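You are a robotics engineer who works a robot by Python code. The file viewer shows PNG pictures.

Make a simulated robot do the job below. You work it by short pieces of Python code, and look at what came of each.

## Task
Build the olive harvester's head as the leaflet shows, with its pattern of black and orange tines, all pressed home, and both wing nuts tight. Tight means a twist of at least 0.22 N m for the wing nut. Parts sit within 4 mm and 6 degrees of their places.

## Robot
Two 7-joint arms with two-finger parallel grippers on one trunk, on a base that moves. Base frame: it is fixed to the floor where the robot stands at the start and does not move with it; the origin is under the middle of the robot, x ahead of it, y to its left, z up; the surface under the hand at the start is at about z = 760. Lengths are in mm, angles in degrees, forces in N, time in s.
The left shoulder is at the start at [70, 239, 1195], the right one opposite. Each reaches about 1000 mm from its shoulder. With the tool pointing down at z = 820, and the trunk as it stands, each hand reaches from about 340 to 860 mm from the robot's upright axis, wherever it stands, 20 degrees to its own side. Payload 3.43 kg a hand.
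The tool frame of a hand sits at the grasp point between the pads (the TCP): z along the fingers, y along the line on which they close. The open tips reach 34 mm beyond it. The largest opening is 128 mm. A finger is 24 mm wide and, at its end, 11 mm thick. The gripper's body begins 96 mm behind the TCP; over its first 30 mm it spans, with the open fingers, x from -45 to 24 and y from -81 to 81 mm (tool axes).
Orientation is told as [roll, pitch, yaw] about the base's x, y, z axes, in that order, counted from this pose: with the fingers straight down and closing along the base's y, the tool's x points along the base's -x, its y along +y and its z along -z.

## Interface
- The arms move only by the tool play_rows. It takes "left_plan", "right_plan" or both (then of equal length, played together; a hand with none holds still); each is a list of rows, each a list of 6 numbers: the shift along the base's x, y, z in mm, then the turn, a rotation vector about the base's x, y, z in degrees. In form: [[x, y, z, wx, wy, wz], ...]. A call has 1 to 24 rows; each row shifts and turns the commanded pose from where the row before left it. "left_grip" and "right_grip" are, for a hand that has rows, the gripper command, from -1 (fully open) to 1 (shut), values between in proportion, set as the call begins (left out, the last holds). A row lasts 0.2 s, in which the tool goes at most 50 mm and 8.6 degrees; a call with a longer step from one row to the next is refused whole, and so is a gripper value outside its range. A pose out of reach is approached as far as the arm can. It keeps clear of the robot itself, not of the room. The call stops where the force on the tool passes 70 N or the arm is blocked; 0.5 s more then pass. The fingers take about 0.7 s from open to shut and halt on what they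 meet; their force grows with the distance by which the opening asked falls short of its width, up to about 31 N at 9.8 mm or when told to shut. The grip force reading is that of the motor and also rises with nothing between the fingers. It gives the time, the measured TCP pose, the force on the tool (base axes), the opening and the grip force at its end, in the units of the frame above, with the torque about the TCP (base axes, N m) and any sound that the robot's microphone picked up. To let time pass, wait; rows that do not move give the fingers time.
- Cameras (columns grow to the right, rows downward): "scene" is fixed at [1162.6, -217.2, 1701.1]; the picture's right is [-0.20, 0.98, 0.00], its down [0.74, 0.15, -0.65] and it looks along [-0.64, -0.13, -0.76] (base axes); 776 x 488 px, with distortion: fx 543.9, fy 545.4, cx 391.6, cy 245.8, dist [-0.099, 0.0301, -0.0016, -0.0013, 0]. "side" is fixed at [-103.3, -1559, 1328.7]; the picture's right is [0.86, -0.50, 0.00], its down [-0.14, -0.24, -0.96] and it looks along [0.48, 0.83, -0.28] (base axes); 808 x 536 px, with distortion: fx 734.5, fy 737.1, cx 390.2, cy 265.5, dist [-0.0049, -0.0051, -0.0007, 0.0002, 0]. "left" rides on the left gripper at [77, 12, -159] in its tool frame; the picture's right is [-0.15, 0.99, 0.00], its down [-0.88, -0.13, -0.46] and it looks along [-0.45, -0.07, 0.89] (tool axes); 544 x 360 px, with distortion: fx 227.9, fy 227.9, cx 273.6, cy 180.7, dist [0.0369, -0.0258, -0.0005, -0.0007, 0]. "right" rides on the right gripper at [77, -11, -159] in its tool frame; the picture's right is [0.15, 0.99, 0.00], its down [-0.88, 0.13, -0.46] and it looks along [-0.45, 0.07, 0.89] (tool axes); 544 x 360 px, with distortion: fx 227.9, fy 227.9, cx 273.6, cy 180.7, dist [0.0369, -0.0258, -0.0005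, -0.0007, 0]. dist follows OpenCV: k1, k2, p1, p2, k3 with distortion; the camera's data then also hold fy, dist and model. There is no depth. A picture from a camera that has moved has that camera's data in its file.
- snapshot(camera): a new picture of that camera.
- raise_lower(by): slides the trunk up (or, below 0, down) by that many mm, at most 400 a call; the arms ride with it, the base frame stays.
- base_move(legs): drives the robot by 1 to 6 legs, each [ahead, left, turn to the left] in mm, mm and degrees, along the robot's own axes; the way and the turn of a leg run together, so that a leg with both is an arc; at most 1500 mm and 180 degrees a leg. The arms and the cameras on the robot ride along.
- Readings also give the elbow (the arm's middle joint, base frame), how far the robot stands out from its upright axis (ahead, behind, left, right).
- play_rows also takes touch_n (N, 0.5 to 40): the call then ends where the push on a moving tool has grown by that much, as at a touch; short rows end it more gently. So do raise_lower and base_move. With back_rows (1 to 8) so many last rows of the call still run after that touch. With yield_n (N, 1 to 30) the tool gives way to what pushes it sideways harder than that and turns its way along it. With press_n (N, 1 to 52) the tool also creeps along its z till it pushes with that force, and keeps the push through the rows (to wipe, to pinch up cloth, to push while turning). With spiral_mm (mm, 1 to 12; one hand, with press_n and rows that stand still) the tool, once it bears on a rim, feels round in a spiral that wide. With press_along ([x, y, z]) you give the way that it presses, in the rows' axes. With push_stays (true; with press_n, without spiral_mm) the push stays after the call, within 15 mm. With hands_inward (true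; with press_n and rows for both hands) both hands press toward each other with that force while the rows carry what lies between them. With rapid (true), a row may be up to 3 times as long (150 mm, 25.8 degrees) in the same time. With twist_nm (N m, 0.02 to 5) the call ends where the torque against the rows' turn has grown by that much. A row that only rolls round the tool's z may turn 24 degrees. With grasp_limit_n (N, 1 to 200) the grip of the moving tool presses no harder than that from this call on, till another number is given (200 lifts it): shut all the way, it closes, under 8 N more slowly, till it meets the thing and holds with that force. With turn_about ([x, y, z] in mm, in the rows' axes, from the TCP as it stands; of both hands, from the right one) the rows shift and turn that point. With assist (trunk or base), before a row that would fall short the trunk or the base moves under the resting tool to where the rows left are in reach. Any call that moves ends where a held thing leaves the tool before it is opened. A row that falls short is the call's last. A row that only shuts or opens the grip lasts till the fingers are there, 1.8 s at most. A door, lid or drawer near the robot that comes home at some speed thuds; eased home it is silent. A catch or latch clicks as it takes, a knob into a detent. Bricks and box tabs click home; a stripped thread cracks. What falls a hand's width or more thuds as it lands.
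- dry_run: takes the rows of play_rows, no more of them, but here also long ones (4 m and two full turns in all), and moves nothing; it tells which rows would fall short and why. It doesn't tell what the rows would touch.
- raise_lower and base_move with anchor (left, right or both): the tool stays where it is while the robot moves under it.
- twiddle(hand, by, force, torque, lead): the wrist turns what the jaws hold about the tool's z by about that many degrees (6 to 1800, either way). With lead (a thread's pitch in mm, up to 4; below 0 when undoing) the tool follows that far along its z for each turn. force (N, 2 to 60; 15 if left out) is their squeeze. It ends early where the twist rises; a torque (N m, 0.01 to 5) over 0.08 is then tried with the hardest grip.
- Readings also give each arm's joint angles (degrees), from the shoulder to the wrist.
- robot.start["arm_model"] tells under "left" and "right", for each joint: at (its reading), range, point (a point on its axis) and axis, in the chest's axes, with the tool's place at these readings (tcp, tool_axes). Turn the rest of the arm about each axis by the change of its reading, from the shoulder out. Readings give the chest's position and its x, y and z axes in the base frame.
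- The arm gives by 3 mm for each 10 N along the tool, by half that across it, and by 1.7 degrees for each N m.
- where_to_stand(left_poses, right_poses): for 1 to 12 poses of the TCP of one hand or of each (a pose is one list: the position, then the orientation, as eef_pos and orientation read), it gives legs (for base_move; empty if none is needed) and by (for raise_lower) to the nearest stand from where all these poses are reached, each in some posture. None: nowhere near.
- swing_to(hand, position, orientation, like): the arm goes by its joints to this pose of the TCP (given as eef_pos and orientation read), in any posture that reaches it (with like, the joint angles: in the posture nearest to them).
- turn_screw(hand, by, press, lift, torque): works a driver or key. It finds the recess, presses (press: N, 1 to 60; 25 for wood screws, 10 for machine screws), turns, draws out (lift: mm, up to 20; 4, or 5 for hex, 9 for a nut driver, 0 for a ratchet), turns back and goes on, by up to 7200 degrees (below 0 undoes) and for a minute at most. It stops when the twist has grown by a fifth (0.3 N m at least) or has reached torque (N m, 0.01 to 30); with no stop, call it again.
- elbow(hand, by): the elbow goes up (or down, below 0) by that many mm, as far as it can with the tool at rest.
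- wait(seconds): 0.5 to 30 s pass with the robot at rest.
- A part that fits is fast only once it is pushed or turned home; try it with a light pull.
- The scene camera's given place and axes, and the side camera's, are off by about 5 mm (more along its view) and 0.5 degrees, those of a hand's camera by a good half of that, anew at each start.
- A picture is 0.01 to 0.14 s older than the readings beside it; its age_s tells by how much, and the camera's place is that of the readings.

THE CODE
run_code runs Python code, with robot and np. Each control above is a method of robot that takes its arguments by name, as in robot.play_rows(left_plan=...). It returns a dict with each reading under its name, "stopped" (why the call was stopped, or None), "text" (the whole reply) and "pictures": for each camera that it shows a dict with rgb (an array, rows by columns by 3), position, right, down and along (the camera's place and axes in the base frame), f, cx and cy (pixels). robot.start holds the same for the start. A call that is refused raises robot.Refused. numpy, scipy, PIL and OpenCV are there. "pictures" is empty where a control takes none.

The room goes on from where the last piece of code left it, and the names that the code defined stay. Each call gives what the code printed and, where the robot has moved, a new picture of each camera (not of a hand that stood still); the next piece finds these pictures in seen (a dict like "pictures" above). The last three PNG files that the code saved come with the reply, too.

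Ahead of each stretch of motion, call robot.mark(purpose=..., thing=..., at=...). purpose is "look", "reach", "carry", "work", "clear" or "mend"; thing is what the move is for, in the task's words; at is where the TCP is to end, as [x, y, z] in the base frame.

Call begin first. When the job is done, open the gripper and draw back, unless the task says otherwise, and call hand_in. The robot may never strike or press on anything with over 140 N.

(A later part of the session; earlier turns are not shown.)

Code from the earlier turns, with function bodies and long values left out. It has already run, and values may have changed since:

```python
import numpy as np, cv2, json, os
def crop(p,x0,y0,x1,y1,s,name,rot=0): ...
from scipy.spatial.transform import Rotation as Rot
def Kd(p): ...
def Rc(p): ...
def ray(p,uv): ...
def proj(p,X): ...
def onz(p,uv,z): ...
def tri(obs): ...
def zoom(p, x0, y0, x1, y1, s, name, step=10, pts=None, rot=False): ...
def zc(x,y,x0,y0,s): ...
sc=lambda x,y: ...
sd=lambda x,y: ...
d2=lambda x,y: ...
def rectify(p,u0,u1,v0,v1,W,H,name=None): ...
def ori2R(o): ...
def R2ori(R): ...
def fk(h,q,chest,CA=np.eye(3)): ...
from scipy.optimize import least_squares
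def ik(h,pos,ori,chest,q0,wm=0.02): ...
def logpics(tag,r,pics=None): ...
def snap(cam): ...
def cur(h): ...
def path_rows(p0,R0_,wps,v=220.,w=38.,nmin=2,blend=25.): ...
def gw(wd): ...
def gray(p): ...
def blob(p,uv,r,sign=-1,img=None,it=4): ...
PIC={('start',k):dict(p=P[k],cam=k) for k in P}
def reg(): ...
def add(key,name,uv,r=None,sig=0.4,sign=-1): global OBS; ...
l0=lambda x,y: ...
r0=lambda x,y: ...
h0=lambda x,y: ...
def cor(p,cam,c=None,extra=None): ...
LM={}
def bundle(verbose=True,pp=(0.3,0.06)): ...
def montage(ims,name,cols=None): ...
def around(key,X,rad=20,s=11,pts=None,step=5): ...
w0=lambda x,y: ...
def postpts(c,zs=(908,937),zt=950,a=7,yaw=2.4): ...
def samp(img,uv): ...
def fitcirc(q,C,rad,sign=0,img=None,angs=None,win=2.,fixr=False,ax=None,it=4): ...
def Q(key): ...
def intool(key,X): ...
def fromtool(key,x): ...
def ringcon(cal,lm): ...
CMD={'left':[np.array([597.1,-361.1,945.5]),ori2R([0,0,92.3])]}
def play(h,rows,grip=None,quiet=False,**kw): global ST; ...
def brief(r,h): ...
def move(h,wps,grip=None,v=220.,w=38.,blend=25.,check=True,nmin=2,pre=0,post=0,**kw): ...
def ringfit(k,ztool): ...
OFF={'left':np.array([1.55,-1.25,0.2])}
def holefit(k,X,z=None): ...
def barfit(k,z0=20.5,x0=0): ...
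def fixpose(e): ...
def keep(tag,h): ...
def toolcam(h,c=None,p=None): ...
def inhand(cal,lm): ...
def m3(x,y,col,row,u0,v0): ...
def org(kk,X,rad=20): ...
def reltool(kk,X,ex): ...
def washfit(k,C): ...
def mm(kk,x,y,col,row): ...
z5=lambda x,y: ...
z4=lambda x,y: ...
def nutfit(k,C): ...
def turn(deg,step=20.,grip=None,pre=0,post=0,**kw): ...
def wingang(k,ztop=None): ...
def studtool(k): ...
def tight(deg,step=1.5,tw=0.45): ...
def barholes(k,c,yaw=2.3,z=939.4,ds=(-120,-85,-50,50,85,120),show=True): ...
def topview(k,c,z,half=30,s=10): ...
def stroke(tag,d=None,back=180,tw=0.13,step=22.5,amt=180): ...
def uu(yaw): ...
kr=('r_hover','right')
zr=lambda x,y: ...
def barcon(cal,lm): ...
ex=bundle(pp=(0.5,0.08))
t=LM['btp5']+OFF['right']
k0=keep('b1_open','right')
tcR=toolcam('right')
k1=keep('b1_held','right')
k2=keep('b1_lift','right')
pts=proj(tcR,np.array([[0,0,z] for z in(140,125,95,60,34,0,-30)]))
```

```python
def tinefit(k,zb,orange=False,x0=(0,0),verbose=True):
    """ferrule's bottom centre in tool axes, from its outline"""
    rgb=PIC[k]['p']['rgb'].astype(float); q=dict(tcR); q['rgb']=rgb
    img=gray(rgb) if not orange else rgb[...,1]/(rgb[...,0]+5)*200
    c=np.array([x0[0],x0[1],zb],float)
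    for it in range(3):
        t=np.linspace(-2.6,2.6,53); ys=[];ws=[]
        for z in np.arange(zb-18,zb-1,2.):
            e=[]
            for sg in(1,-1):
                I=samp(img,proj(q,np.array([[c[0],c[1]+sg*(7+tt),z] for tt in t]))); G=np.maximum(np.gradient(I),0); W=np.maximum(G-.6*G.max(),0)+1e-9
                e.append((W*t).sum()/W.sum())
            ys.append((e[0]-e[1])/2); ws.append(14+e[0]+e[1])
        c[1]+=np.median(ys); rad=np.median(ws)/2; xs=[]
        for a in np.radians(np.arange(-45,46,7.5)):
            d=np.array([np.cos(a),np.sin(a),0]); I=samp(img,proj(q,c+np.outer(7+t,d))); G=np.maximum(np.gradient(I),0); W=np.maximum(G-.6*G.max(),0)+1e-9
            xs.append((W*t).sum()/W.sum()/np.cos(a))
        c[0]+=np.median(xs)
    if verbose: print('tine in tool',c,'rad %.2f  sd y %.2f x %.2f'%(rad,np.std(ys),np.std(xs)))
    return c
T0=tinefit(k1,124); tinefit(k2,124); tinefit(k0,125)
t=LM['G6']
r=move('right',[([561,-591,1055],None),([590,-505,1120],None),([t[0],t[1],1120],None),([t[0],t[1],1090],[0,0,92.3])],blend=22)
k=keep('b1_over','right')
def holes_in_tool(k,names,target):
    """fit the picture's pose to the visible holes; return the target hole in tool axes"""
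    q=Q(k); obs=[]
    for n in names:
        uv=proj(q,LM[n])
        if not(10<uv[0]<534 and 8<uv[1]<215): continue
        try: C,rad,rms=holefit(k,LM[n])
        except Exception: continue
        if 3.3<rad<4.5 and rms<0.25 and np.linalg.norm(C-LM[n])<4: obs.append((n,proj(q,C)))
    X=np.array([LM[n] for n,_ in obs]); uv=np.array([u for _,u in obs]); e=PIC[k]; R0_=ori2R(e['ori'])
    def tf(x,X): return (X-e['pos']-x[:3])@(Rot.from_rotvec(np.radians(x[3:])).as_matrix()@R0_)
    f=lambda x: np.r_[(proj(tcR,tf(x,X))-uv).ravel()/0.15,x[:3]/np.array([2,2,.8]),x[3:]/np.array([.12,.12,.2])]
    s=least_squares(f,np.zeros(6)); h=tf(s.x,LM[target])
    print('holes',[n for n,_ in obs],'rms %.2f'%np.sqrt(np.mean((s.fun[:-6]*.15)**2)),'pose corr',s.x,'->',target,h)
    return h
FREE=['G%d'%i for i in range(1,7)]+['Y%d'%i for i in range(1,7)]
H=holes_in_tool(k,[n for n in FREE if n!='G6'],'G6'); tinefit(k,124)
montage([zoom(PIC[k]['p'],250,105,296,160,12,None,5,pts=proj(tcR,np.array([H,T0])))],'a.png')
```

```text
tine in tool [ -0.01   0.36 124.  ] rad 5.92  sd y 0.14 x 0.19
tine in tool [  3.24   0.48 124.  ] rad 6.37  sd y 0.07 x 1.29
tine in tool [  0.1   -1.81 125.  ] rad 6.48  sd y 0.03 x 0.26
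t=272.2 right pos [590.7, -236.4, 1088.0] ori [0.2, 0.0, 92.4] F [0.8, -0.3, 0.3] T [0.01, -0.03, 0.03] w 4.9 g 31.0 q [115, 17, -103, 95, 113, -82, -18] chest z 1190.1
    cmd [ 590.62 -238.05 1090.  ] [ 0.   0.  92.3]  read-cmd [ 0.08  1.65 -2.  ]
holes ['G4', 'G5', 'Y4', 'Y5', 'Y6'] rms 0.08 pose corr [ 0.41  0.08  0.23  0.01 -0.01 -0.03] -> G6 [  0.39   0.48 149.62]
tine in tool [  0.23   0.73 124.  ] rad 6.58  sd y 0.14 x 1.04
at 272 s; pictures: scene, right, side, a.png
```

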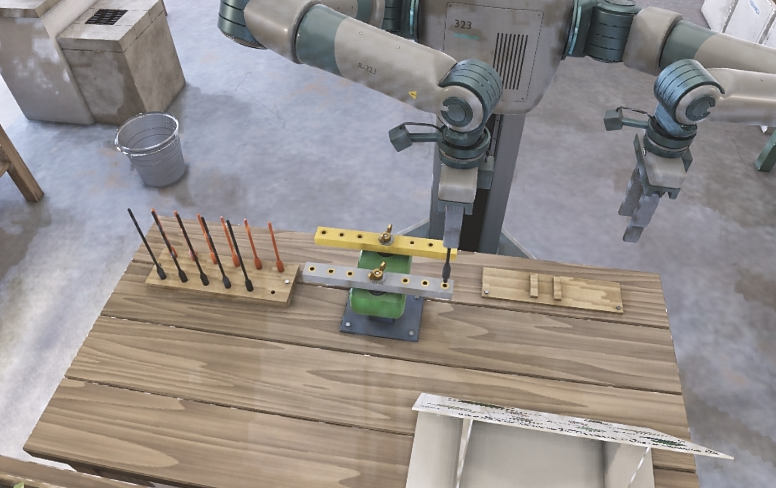

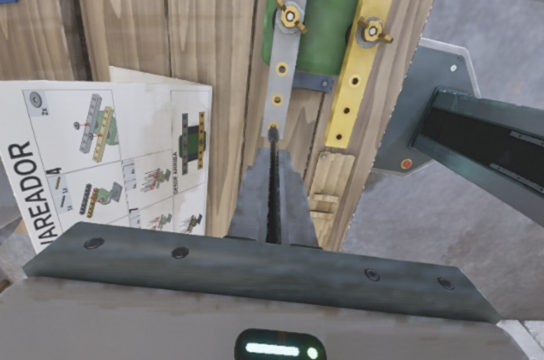

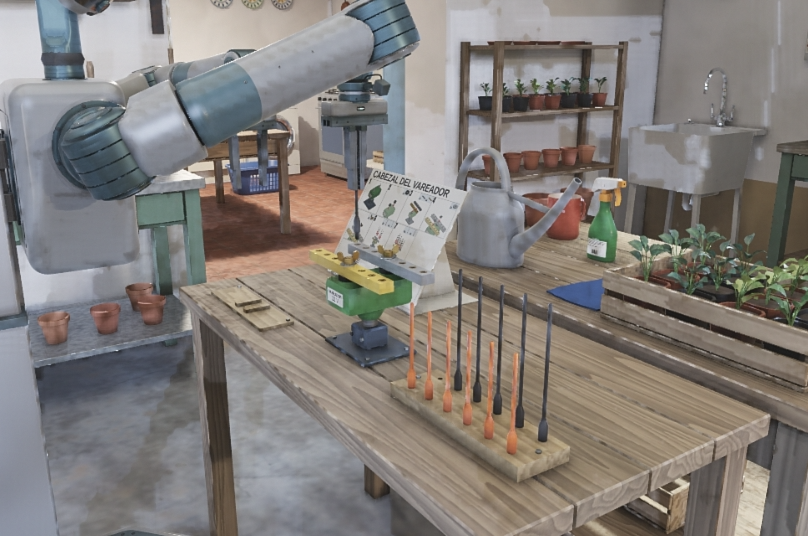

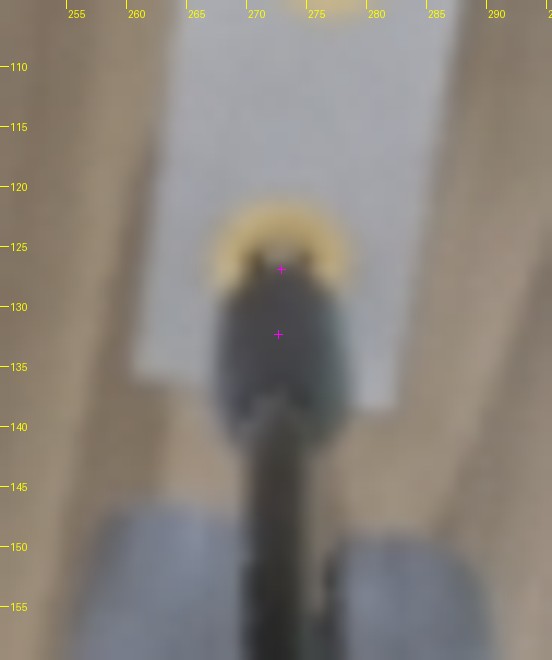

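```python
r=play('right',[[0,0,-3,0,0,0]]*9,touch_n=6)
k=keep('b1_in','right')
montage([zoom(PIC[k]['p'],250,105,296,160,12,None,5),zoom(snap('side'),338,215,378,260,14,None,5),zoom(snap('scene'),425,255,465,300,14,None,5)],'a.png')
```

```text
t=274.5 right pos [591.6, -237.1, 1062.8] ori [0.2, -0.1, 92.4] F [-0.5, 0.2, 0.5] T [0.08, -0.02, -0.01] w 4.9 g 31.0 q [112, 17, -104, 96, 111, -81, -17] chest z 1190.1
    cmd [ 590.62 -238.05 1063.  ] [ 0.   0.  92.3]  read-cmd [ 0.98  0.95 -0.2 ]
at 275 s; pictures: scene, right, side, a.png
```

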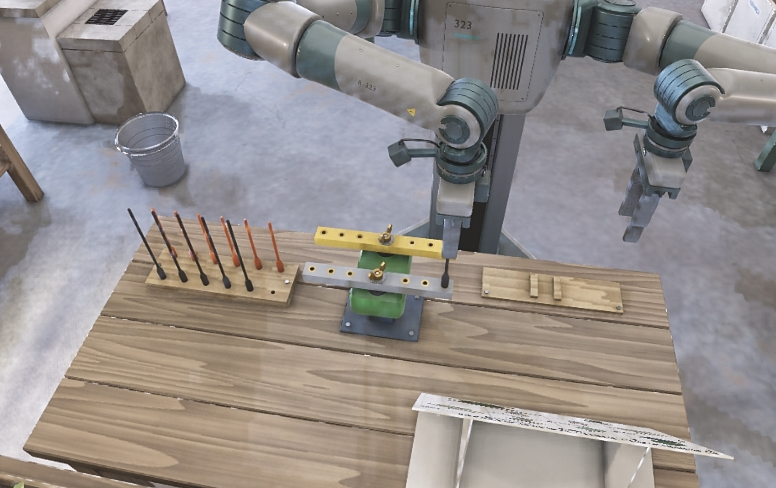

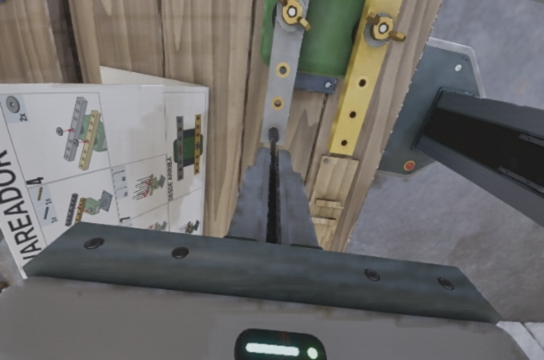

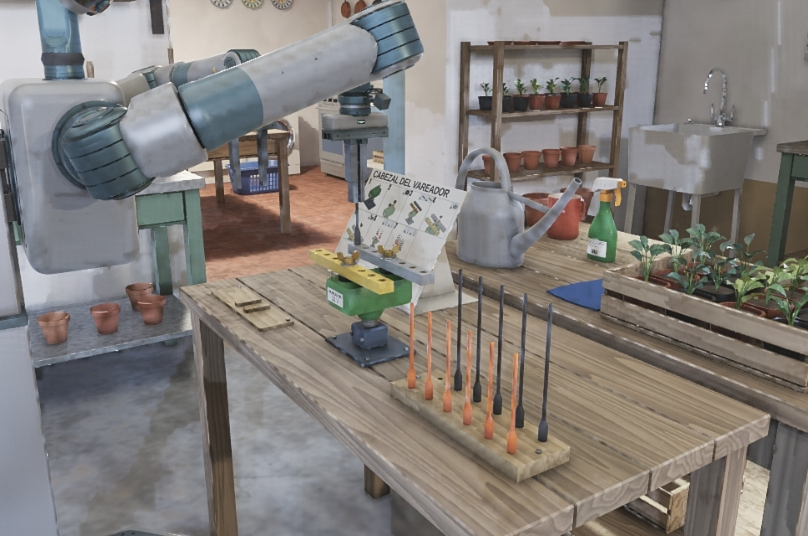

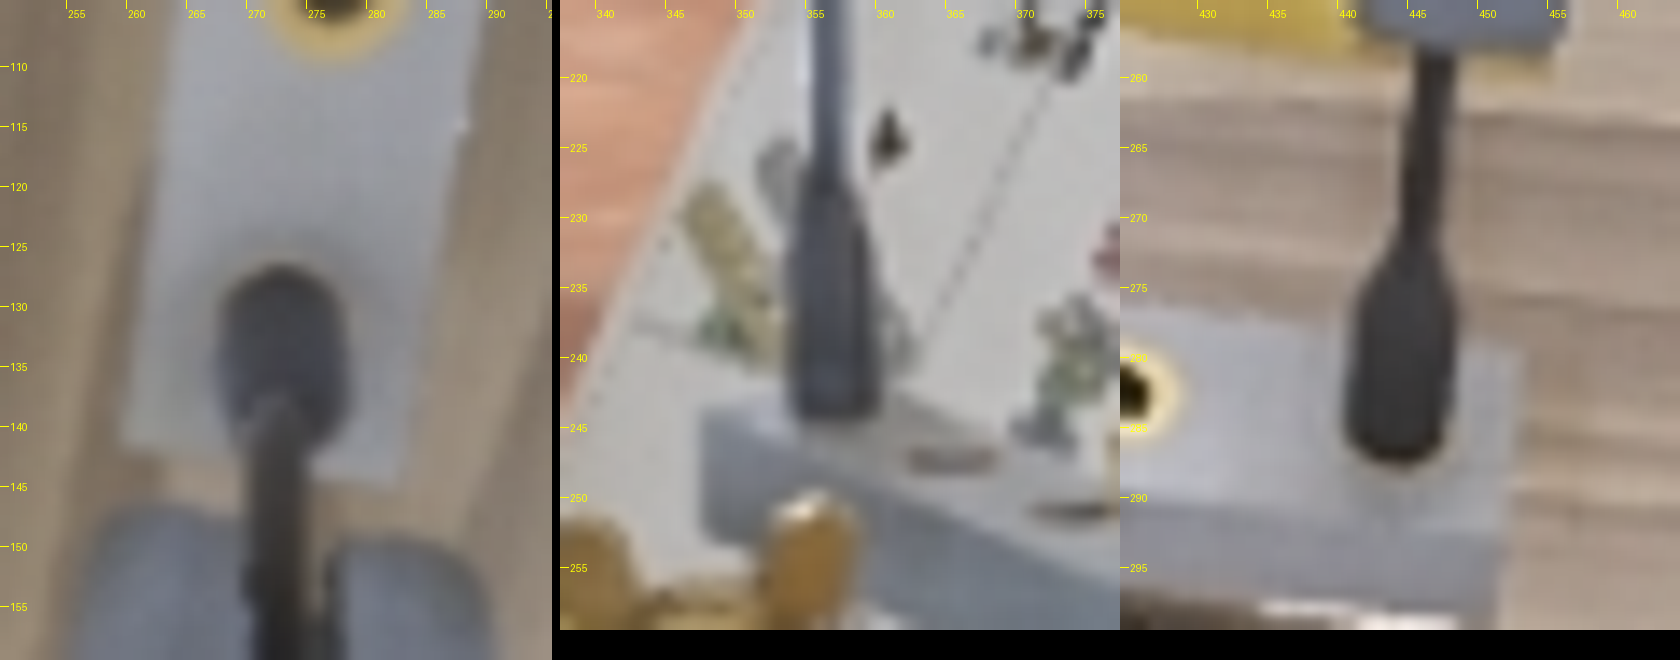

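```python
robot.mark(purpose='work',thing='black tine (press home)',at=[590.6,-238,1061])
r=play('right',[[0,0,-1,0,0,0]]*4)
r=play('right',[[0,0,-1,0,0,0]]*3,touch_n=12)
k=keep('b1_press','right'); tinefit(k,124); holes_in_tool(k,[n for n in FREE if n!='G6'],'G6')
montage([zoom(PIC[k]['p'],250,105,296,160,12,None,5),zoom(snap('side'),338,215,378,260,14,None,5),zoom(snap('scene'),425,255,465,300,14,None,5)],'a.png')
```

```text
t=275.5 right pos [591.6, -236.6, 1062.5] ori [0.1, 0.0, 92.3] F [-1.3, 1.5, 6.1] T [-0.04, 0.0, -0.05] w 4.9 g 31.4 q [112, 17, -104, 96, 111, -81, -17] chest z 1190.3 {'heard': 'snap'}
    cmd [ 590.62 -238.05 1059.  ] [ 0.   0.  92.3]  read-cmd [0.98 1.45 3.5 ]
t=276.4 right pos [591.5, -236.5, 1063.2] ori [-0.1, 0.0, 92.3] F [0.5, 3.6, 13.2] T [-0.06, 0.03, -0.01] w 4.9 g 30.9 q [112, 17, -104, 96, 111, -81, -17] chest z 1190.3
    cmd [ 590.62 -238.05 1056.  ] [ 0.   0.  92.3]  read-cmd [0.88 1.55 7.2 ]
tine in tool [ -0.24   0.81 124.  ] rad 6.51  sd y 0.21 x 0.25
holes ['G4', 'G5', 'Y4', 'Y5', 'Y6'] rms 0.11 pose corr [ 0.   -0.01  1.31 -0.01  0.03 -0.07] -> G6 [  0.34   0.74 122.61]
at 276 s; pictures: scene, side, a.png
```

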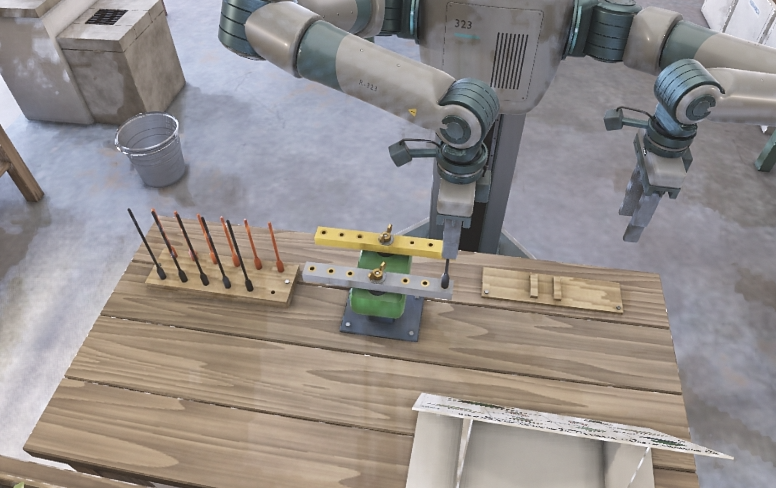

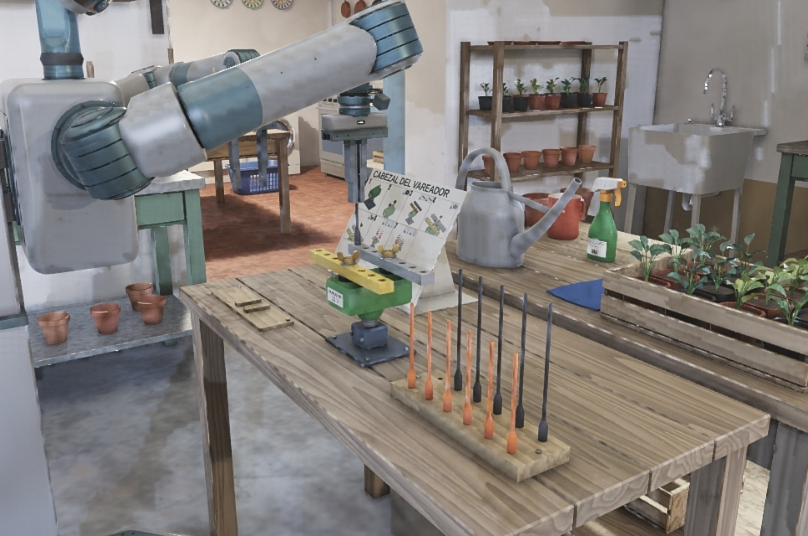

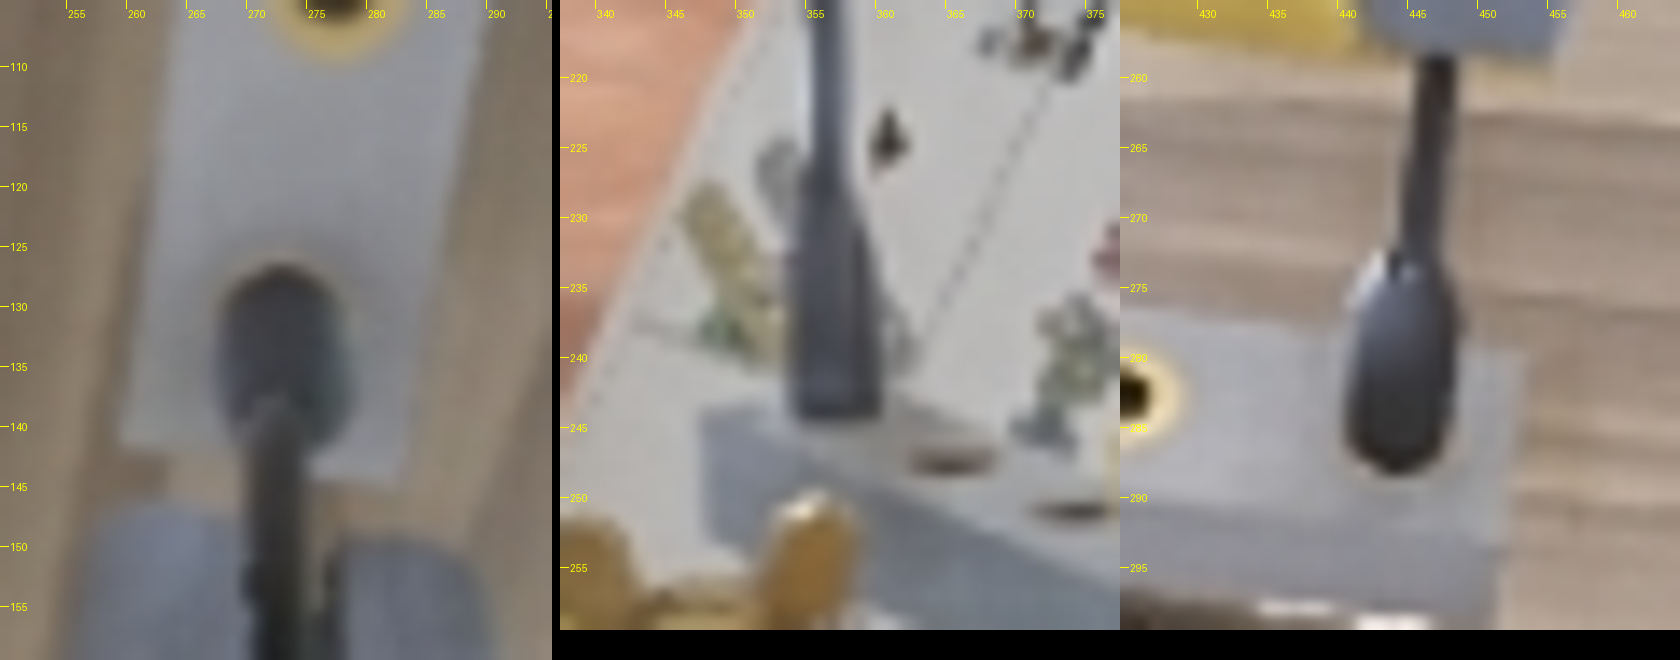

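```python
r=play('right',[[0,0,5,0,0,0],[0,0,4.5,0,0,0],[0]*6,[0]*6])
```

```text
t=277.3 right pos [590.6, -237.3, 1063.4] ori [0.0, -0.1, 92.2] F [0.4, 3.1, -5.9] T [0.15, -0.11, 0.04] w 4.9 g 30.7 q [112, 17, -104, 97, 111, -81, -17] chest z 1190.0 {'right_mean force': [-0.15, 3.1, -4.05]}
    cmd [ 590.62 -238.05 1065.5 ] [ 0.   0.  92.3]  read-cmd [-0.02  0.75 -2.1 ]
at 277 s; pictures: scene, side
```

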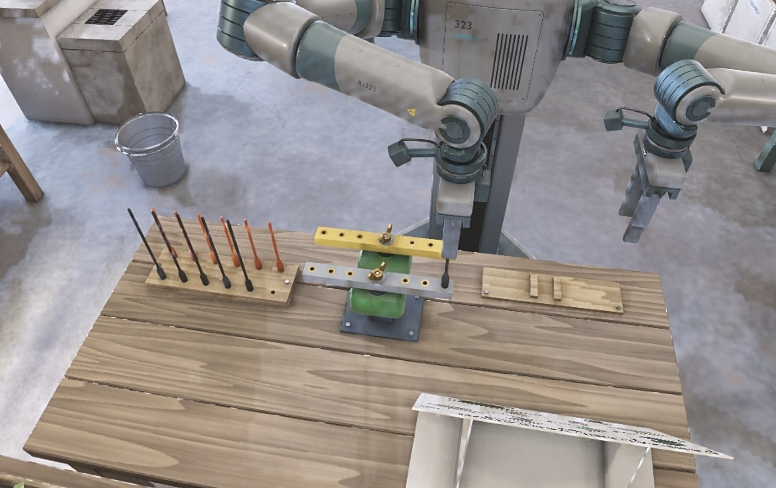

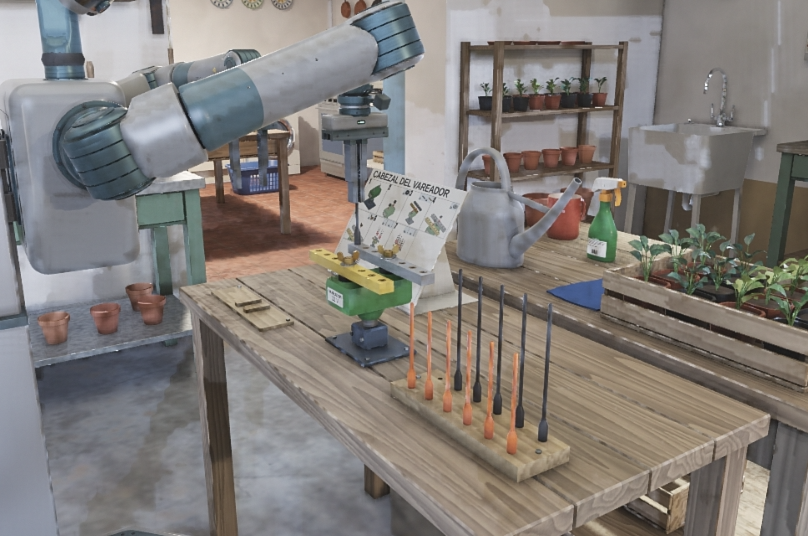

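```python
FREE.remove('G6')
RODS={n:(LM[n[:2]+'p'+n[2]][:2].copy(),784.,LM[n[:2]+'p'+n[2]][2]+2.5) for n in ['bt%d'%i for i in range(5)]+['ot%d'%i for i in range(6)]}
RODS['G6']=(LM['G6'][:2].copy(),939.5,1149.5)
def clearance(rows,wd,tine,skip=()):
    p,R_=CMD['right']; A=np.array(rows)[:,:3]; pts=p+np.r_[[[0,0,0]],np.cumsum(A,0)]
    path=np.concatenate([np.linspace(pts[i],pts[i+1],12) for i in range(len(A))])
    boxes={'finger+':([-12,wd/2,-96],[12,wd/2+23,34]),'finger-':([-12,-wd/2-23,-96],[12,-wd/2,34]),'body':([-45,-81,-200],[24,81,-96]),'cam':([20,-45,-200],[110,25,-130])}
    if tine: boxes['tine']=([-7,-7,34],[7,7,141])
    obs={}
    for n,(xy,z0,z1) in RODS.items():
        if n not in skip: zs=np.linspace(z0,z1,50); obs[n]=(np.c_[np.tile(xy,(50,1)),zs],np.where(zs<z0+35,7,3.5))
    for a,c in(('G','qf'),('Y','qn')):
        if 'bars' not in skip:
            X=np.array([np.r_[LM[c][:2],z]+d*uu(2.3)+o*uu(-87.7) for d in np.linspace(-135,135,46) for o in(-15,-7,0,7,15) for z in(920,939.5)]); obs['bar'+a]=(X,np.zeros(len(X)))
        X=np.array([np.r_[LM[c][:2],963]+r_*uu(t) for t in range(0,360,20) for r_ in(0,11,22)]); obs['nut'+a]=(X,np.zeros(len(X)))
    res=[]
    for n,(X,rad) in obs.items():
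        L=(X[None]-path[:,None])@R_
        for b,(lo,hi) in boxes.items():
            d=np.linalg.norm(np.maximum(np.maximum(np.array(lo)-L,L-np.array(hi)),0),axis=2)-rad
            res.append((round(float(d.min()),1),n,b))
    return sorted(res)[:3]
def rmove(wps,wd,tine,skip=(),grip=None,v=230,blend=22,minc=4):
    rows=path_rows(*CMD['right'],wps,v,38,2,blend); c=clearance(rows,wd,tine,skip)
    if c[0][0]<minc: print(c); raise ValueError('too close')
    d=robot.dry_run(right_plan=rows)
    if 'every row is in reach' not in d['text']: print(d['text']); raise ValueError('dry run')
    print('rows',len(rows),'clearance',c); r=play('right',rows,grip)
    if r['stopped']: raise ValueError('stopped')
    return r
ZG=909.; ORI=[0,0,92.3]
def fetch(src,prev,dst):
    col='orange' if src[0]=='o' else 'black'; bar='grey' if dst[0]=='G' else 'yellow'
    c=CMD['right'][0].copy(); t=LM[src[:2]+'p'+src[2]]+OFF['right']
    robot.mark(purpose='clear',thing='seated tine',at=[c[0],c[1]-35,1078])
    play('right',[[0]*6],grip=gw(28),quiet=True)
    robot.mark(purpose='reach',thing=col+' tine for the '+bar+' bar',at=[t[0],t[1],ZG])
    e=np.r_[LM[prev[0]+'1'][0]+3,-545,1075]
    wps=[(np.r_[c[:2],1078]-35*uu(2.3),None)]+([(e,None)] if prev[0]=='Y' or prev=='G1' else [])+[([t[0],t[1],1000],None),([t[0],t[1],ZG],ORI)]
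    if np.linalg.norm(wps[0][0]-e)<45 and len(wps)==4: wps=wps[1:]
    rmove(wps,28,False)
    k=keep(src+'_open','right'); T=tinefit(k,ZG-784.5,src[0]=='o',x0=(0,0))
    return k,T
OFF['right']=np.array([0.3,0.3,0.])
k,T=fetch('ot5','G6','G5')
zoom(PIC[k]['p'],245,105,305,200,9,'a.png',pts=proj(tcR,np.array([T,[0,0,T[2]],[0,0,34],[0,0,0]])));
```

```text
rows 12 clearance [(8.5, 'G6', 'body'), (9.6, 'ot5', 'finger+'), (10.4, 'G6', 'finger-')]
t=282.4 right pos [502.2, -594.8, 908.0] ori [0.0, -0.1, 92.4] F [-0.3, -0.1, 0.3] T [0.02, 0.02, 0.0] w 28.2 g 0.0 q [105, 66, -116, 121, 88, -76, -38] chest z 1190.0
    cmd [ 501.17 -596.82  909.  ] [ 0.   0.  92.3]  read-cmd [ 1.03  2.02 -1.  ]
tine in tool [ -0.32   0.72 124.5 ] rad 6.69  sd y 0.20 x 0.32
at 282 s; pictures: scene, right, side, a.png
```

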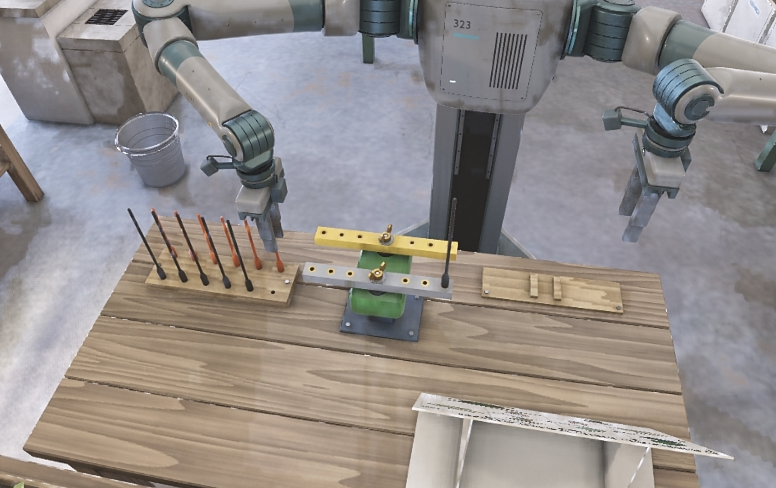

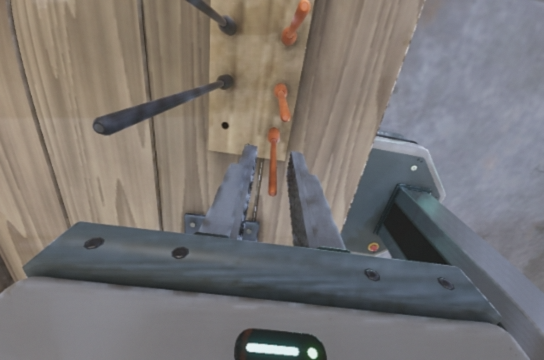

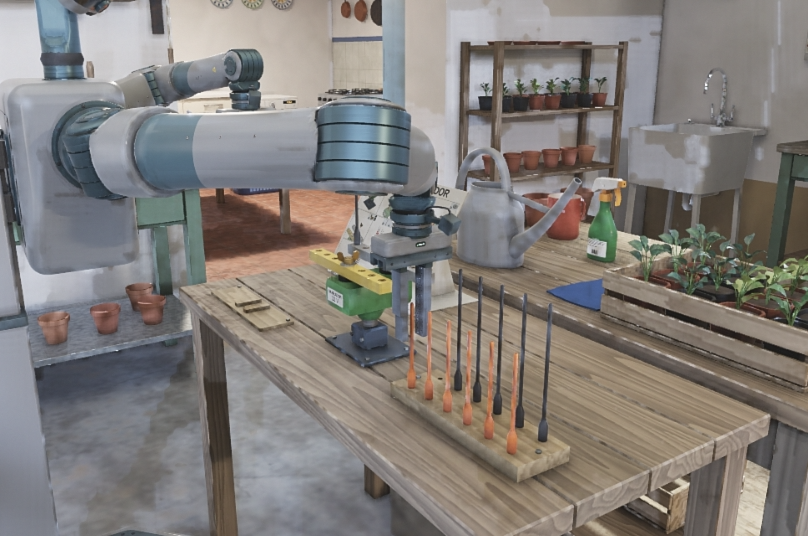

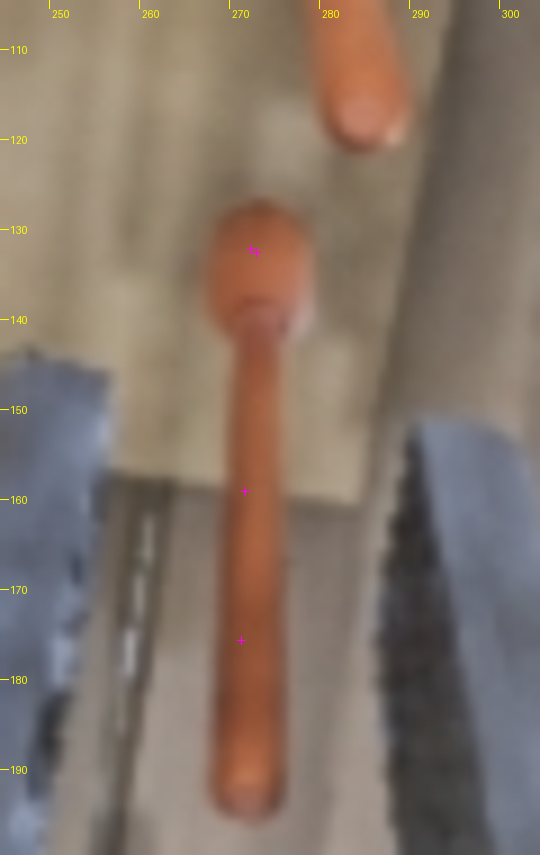

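```python
def carry(src,dst,T):
    col='orange' if src[0]=='o' else 'black'; bar='grey' if dst[0]=='G' else 'yellow'
    dy=T[1]-0.6; rows=[[0]*6]
    if 1.0<abs(dy)<3: rows=[[*(CMD['right'][1]@np.array([0,dy,0])),0,0,0],[0]*6,[0]*6]
    r=play('right',rows,grip=1)
    if not 3.5<r['right_gripper_width']<7.5: raise ValueError('grip')
    k=keep(src+'_held','right'); zb=PIC[k]['pos'][2]-784.5; T=tinefit(k,zb,src[0]=='o')
    del RODS[src]
    c=CMD['right'][0].copy(); t=LM[dst]+np.array([0.,-0.4,0])-CMD['right'][1]@np.array([T[0]+0.3,0,0]); seat=939.5+zb
    robot.mark(purpose='carry',thing=col+' tine for the '+bar+' bar',at=[t[0],t[1],seat])
    row=lambda y: LM[dst][0]-(y-LM[dst][1])*np.tan(np.radians(2.3))
    hi=1122 if int(dst[1])>=4 else 1104
    wps=[(c+[0,0,60],None),([row(-530),-530,hi],None)]+([([t[0],t[1],hi],None)] if t[1]>-505 else [])+[([t[0],t[1],seat+26],ORI)]
    rows=path_rows(*CMD['right'],wps,230,38,2,18)
    rows=[[0,0,8,0,0,0],[0,0,16,0,0,0]]+path_rows(c+[0,0,24],CMD['right'][1],wps,230,38,2,18)
    cl=clearance(rows,5,True); print('rows',len(rows),'clearance',cl)
    if cl[0][0]<4: raise ValueError('too close')
    d=robot.dry_run(right_plan=rows)
    if 'every row is in reach' not in d['text']: print(d['text']); raise ValueError('dry run')
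    r=play('right',rows)
    if r['stopped']: raise ValueError('stopped')
    k=keep(src+'_over','right'); H=holes_in_tool(k,[n for n in FREE if n!=dst],dst); T2=tinefit(k,zb,src[0]=='o',x0=T[:2])
    return k,T,T2,H,seat
k,T,T2,H,seat=carry('ot5','G5',T)
montage([zoom(PIC[k]['p'],250,105,296,160,12,None,5,pts=proj(tcR,np.array([H,T])))],'a.png')
```

```text
t=283.0 right pos [502.6, -596.3, 906.6] ori [0.1, -0.1, 92.3] F [-0.3, 0.3, -0.2] T [0.0, 0.07, 0.01] w 4.9 g 31.3 q [105, 66, -116, 121, 89, -76, -38] chest z 1190.0 {'right_mean force': [0.09, 0.17, 0.15]}
    cmd [ 501.17 -596.82  909.  ] [ 0.   0.  92.3]  read-cmd [ 1.43  0.52 -2.4 ]
tine in tool [  0.77   0.87 123.31] rad 6.50  sd y 0.35 x 0.17
rows 15 clearance [(8.3, 'barG', 'tine'), (18.0, 'nutG', 'tine'), (18.9, 'G6', 'finger-')]
t=287.4 right pos [591.7, -269.6, 1088.2] ori [0.0, 0.0, 92.3] F [0.0, 0.7, -0.2] T [-0.04, -0.01, 0.0] w 4.9 g 30.8 q [115, 21, -104, 98, 112, -82, -19] chest z 1189.0
    cmd [ 591.97 -272.33 1088.81] [ 0.   0.  92.3]  read-cmd [-0.27  2.73 -0.61]
holes ['G4', 'Y3', 'Y4', 'Y5', 'Y6'] rms 0.08 pose corr [0.55 0.83 0.35 0.05 0.02 0.06] -> G5 [  2.69  -0.28 149.18]
tine in tool [  0.85   0.93 123.31] rad 7.19  sd y 0.05 x 0.75
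at 287 s; pictures: scene, right, side, a.png
```

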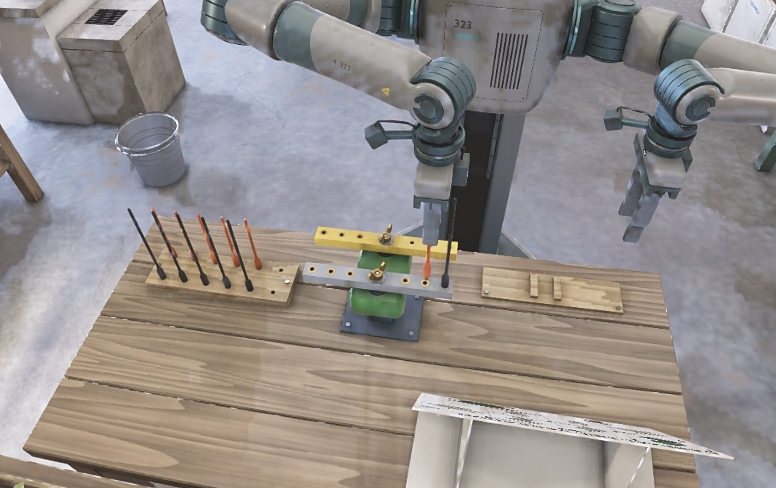

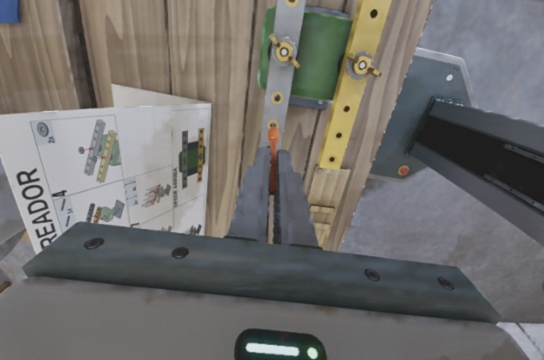

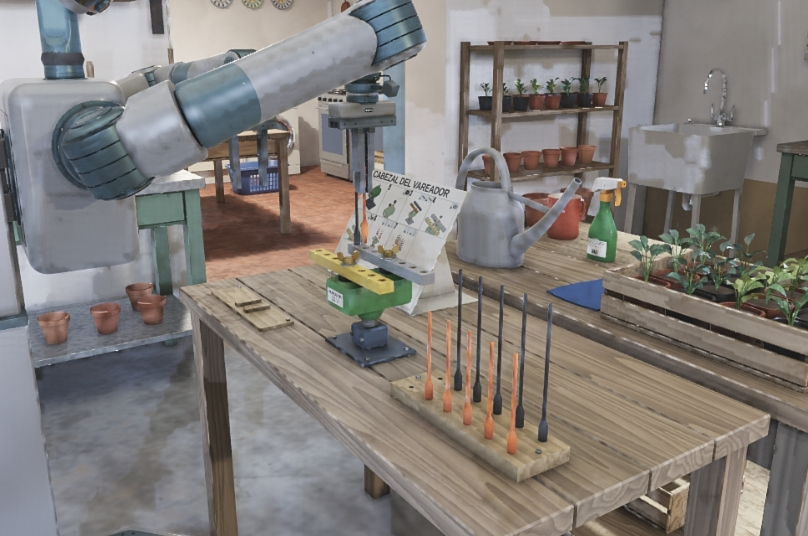

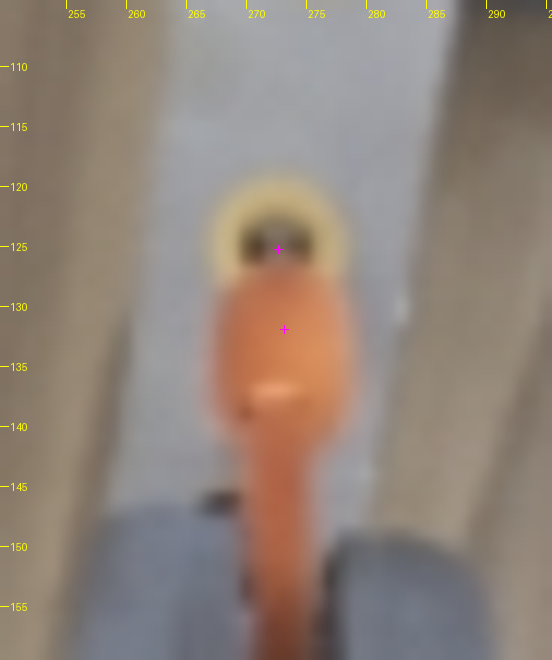

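```python
def insert(src,dst,T,H,seat,gain=0.8):
    col='orange' if src[0]=='o' else 'black'
    e=np.array([H[0]-T[0]-0.5,H[1]-(T[1]+0.7)/2,0]); d=CMD['right'][1]@e*gain
    if np.linalg.norm(e)>4.5: raise ValueError('far off %s'%e)
    c=CMD['right'][0]; robot.mark(purpose='work',thing=col+' tine (press home)',at=[c[0]+d[0],c[1]+d[1],seat])
    dz=H[2]-T[2]+7.0
    rows=[[d[0]*.7,d[1]*.7,-2,0,0,0],[d[0]*.3,d[1]*.3,-3,0,0,0]]; rest=dz-5-9
    n=int(np.ceil(rest/4)); rows+=[[0,0,-rest/n,0,0,0]]*n+[[0,0,-3,0,0,0],[0,0,-2,0,0,0],[0,0,-2,0,0,0],[0,0,-2,0,0,0]]
    print('correction',d)
    r=play('right',rows,touch_n=11)
    k=keep(src+'_in','right'); H2=holes_in_tool(k,[n for n in FREE if n!=dst],dst)
    ok='snap' in str(r.get('heard','')) and H2[2]<T[2]+2
    if ok:
        FREE.remove(dst); RODS[dst]=(LM[dst][:2].copy(),939.5,939.5+(150 if src[0]=='o' else 210))
    print('SEATED' if ok else 'NOT SEATED',dst,'gap %.1f'%(H2[2]-T[2]))
    return ok,k
ok,k=insert('ot5','G5',T,H,seat)
montage([zoom(PIC[k]['p'],250,105,296,160,12,None,5),zoom(snap('side'),338,215,378,260,14,None,5),zoom(snap('scene'),415,255,455,300,14,None,5)],'a.png')
```

```text
correction [ 0.89 -1.1   0.  ]
t=290.2 right pos [592.9, -271.6, 1062.8] ori [0.2, -0.3, 92.4] F [-1.5, 2.7, 1.1] T [0.14, 0.0, 0.0] w 4.9 g 31.2 q [113, 21, -106, 99, 111, -80, -19] chest z 1188.5 STOPPED: stopped in row 11 (right hand): the force on the tool changed by as much as was asked; the commanded pose now lies on the row's line, as far along as the tool got {'heard': 'snap'}
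    cmd [ 592.86 -273.43 1062.8 ] [ 0.   0.  92.3]  read-cmd [0.04 1.83 0.  ]
holes ['G4', 'Y3', 'Y4', 'Y5', 'Y6'] rms 0.07 pose corr [ 0.57 -0.22  0.56 -0.01  0.01  0.03] -> G5 [  0.52   0.68 124.06]
SEATED G5 gap 0.7
at 290 s; pictures: scene, right, side, a.png
```

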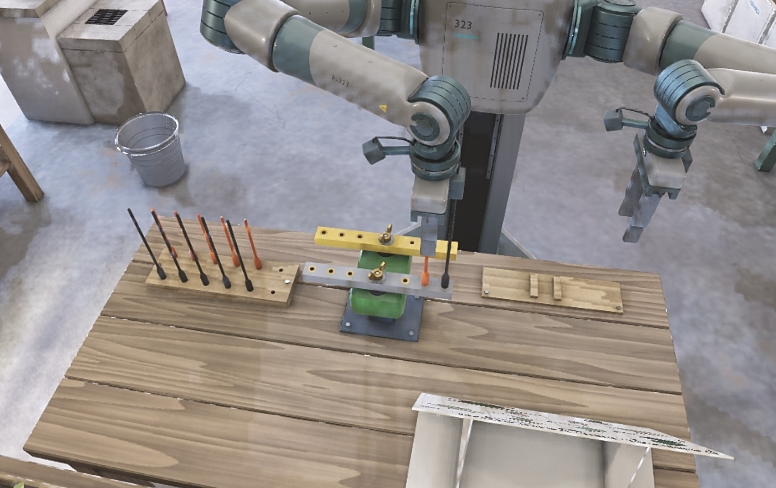

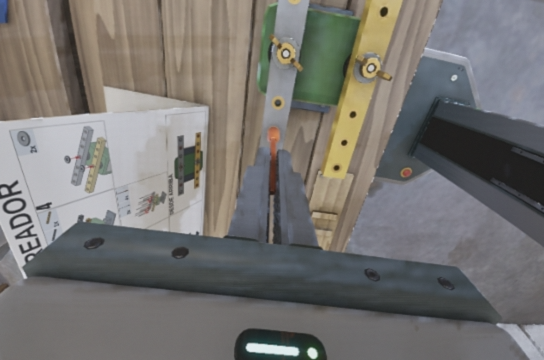

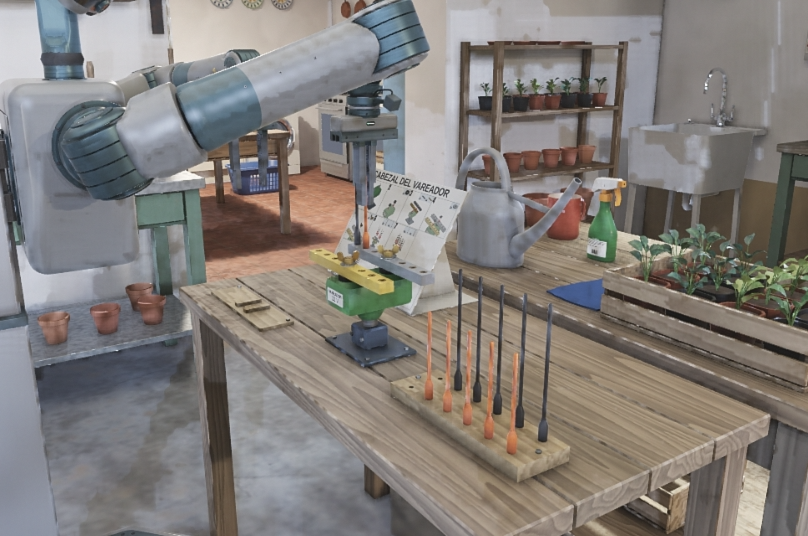

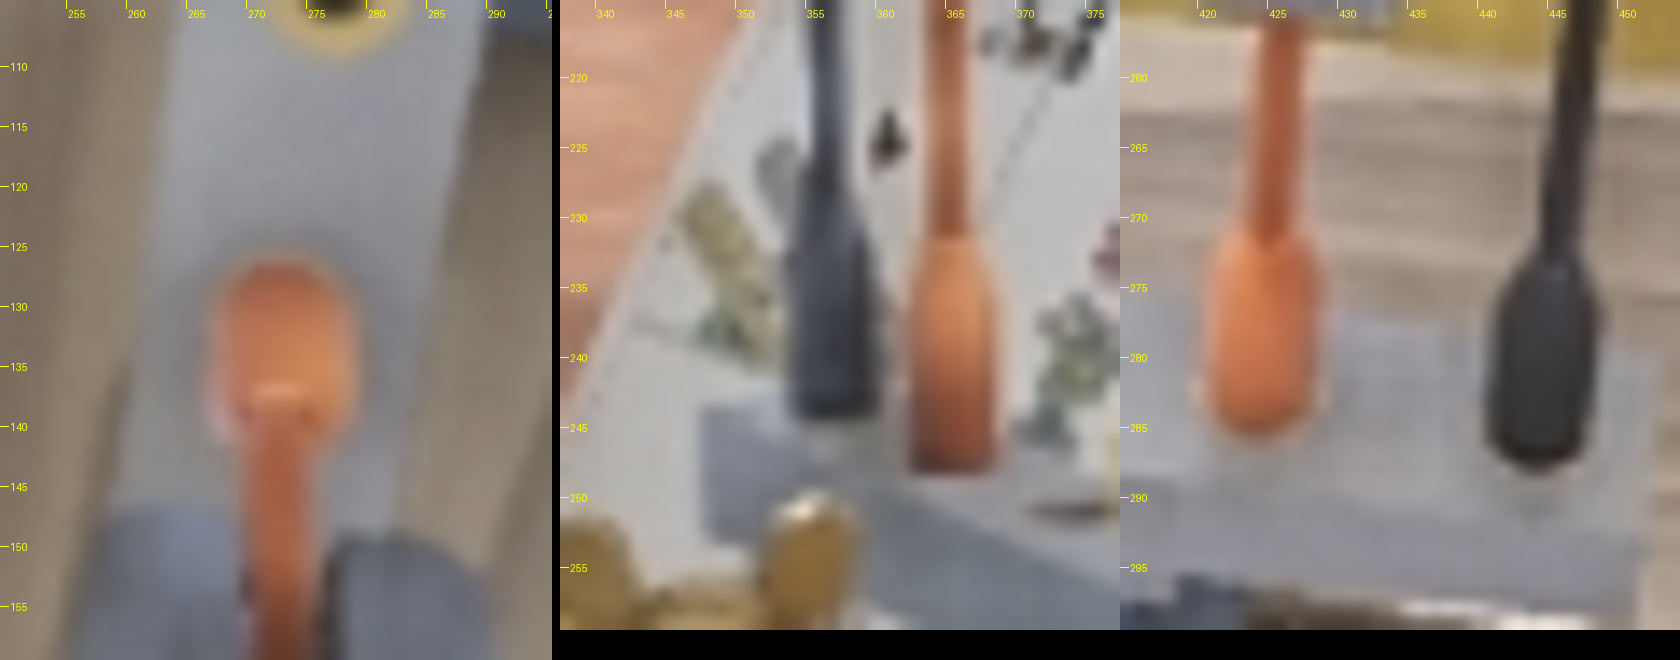

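```python
def one(src,prev,dst):
    k,T=fetch(src,prev,dst)
    if abs(T[1]-0.6)>3 or abs(T[0])>4: raise ValueError('tine off %s'%T)
    k1,T,T2,H,seat=carry(src,dst,T)
    im1=zoom(PIC[k1]['p'],250,105,296,160,9,None,5,pts=proj(tcR,np.array([H,T])))
    globals().update(T=T,H=H,seat=seat)
    ok,k2=insert(src,dst,T+[-0.3,0,0],H,seat,gain=0.7)
    sp=snap('side'); u,v=proj(cor(sp,'side'),LM[dst]).round().astype(int)
    montage([im1,zoom(PIC[k2]['p'],250,105,296,160,9,None,5),zoom(sp,u-20,v-35,u+20,v+10,11,None,5)],dst+'.png')
    return ok
ok=one('bt4','G5','G4')
```

```text
rows 12 clearance [(5.8, 'G6', 'body'), (7.7, 'bt4', 'body'), (8.6, 'bt4', 'finger+')]
t=294.8 right pos [562.4, -643.5, 909.5] ori [0.1, 0.2, 92.4] F [0.4, 0.1, -0.2] T [0.0, 0.01, 0.01] w 28.0 g 0.1 q [105, 64, -117, 107, 92, -75, -51] chest z 1189.4
    cmd [ 562.97 -643.98  909.  ] [ 0.   0.  92.3]  read-cmd [-0.57  0.48  0.5 ]
tine in tool [ -0.87  -1.1  124.5 ] rad 6.35  sd y 0.09 x 0.21
t=295.5 right pos [565.0, -642.9, 911.2] ori [0.3, 0.3, 92.4] F [0.2, -0.5, 3.0] T [-0.04, 0.09, -0.01] w 5.2 g 31.1 q [105, 64, -117, 107, 93, -76, -51] chest z 1189.5 {'right_mean force': [-0.64, -0.26, 1.73]}
    cmd [ 564.67 -643.91  909.  ] [ 0.   0.  92.3]  read-cmd [0.33 1.01 2.2 ]
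tine in tool [ -0.8    0.25 125.68] rad 5.73  sd y 0.11 x 0.18
rows 14 clearance [(10.7, 'barG', 'tine'), (12.7, 'nutG', 'tine'), (20.5, 'G5', 'finger+')]
t=299.4 right pos [594.2, -308.1, 1093.3] ori [0.2, 0.3, 92.4] F [-0.8, -0.2, 0.2] T [-0.01, 0.03, 0.0] w 5.2 g 31.1 q [116, 25, -106, 99, 113, -83, -22] chest z 1189.5
    cmd [ 593.42 -308.87 1091.18] [ 0.   0.  92.3]  read-cmd [0.78 0.77 2.12]
holes ['G3', 'Y2', 'Y3', 'Y4', 'Y5', 'Y6'] rms 0.07 pose corr [ 1.24 -0.11  0.3   0.07 -0.    0.04] -> G4 [ -1.4    1.18 153.37]
tine in tool [  1.09   0.39 125.68] rad 6.17  sd y 0.05 x 1.14
correction [-0.52  0.54  0.  ]
t=302.3 right pos [593.5, -307.1, 1067.2] ori [0.2, 0.2, 92.4] F [-0.2, 0.8, -0.3] T [0.0, -0.09, -0.01] w 5.2 g 31.0 q [115, 25, -107, 101, 111, -81, -21] chest z 1189.0 STOPPED: stopped in row 12 (right hand): the force on the tool changed by as much as was asked; the commanded pose now lies on the row's line, as far along as the tool got {'heard': 'snap'}
    cmd [ 592.9  -308.33 1067.2 ] [ 0.   0.  92.3]  read-cmd [0.6  1.23 0.  ]
holes ['G3', 'Y2', 'Y3', 'Y4', 'Y5', 'Y6'] rms 0.08 pose corr [ 1.52 -0.52  0.08  0.05 -0.01  0.01] -> G4 [ -1.02   0.7  127.24]
SEATED G4 gap 1.6
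at 302 s; pictures: scene, right, side, G4.png
```

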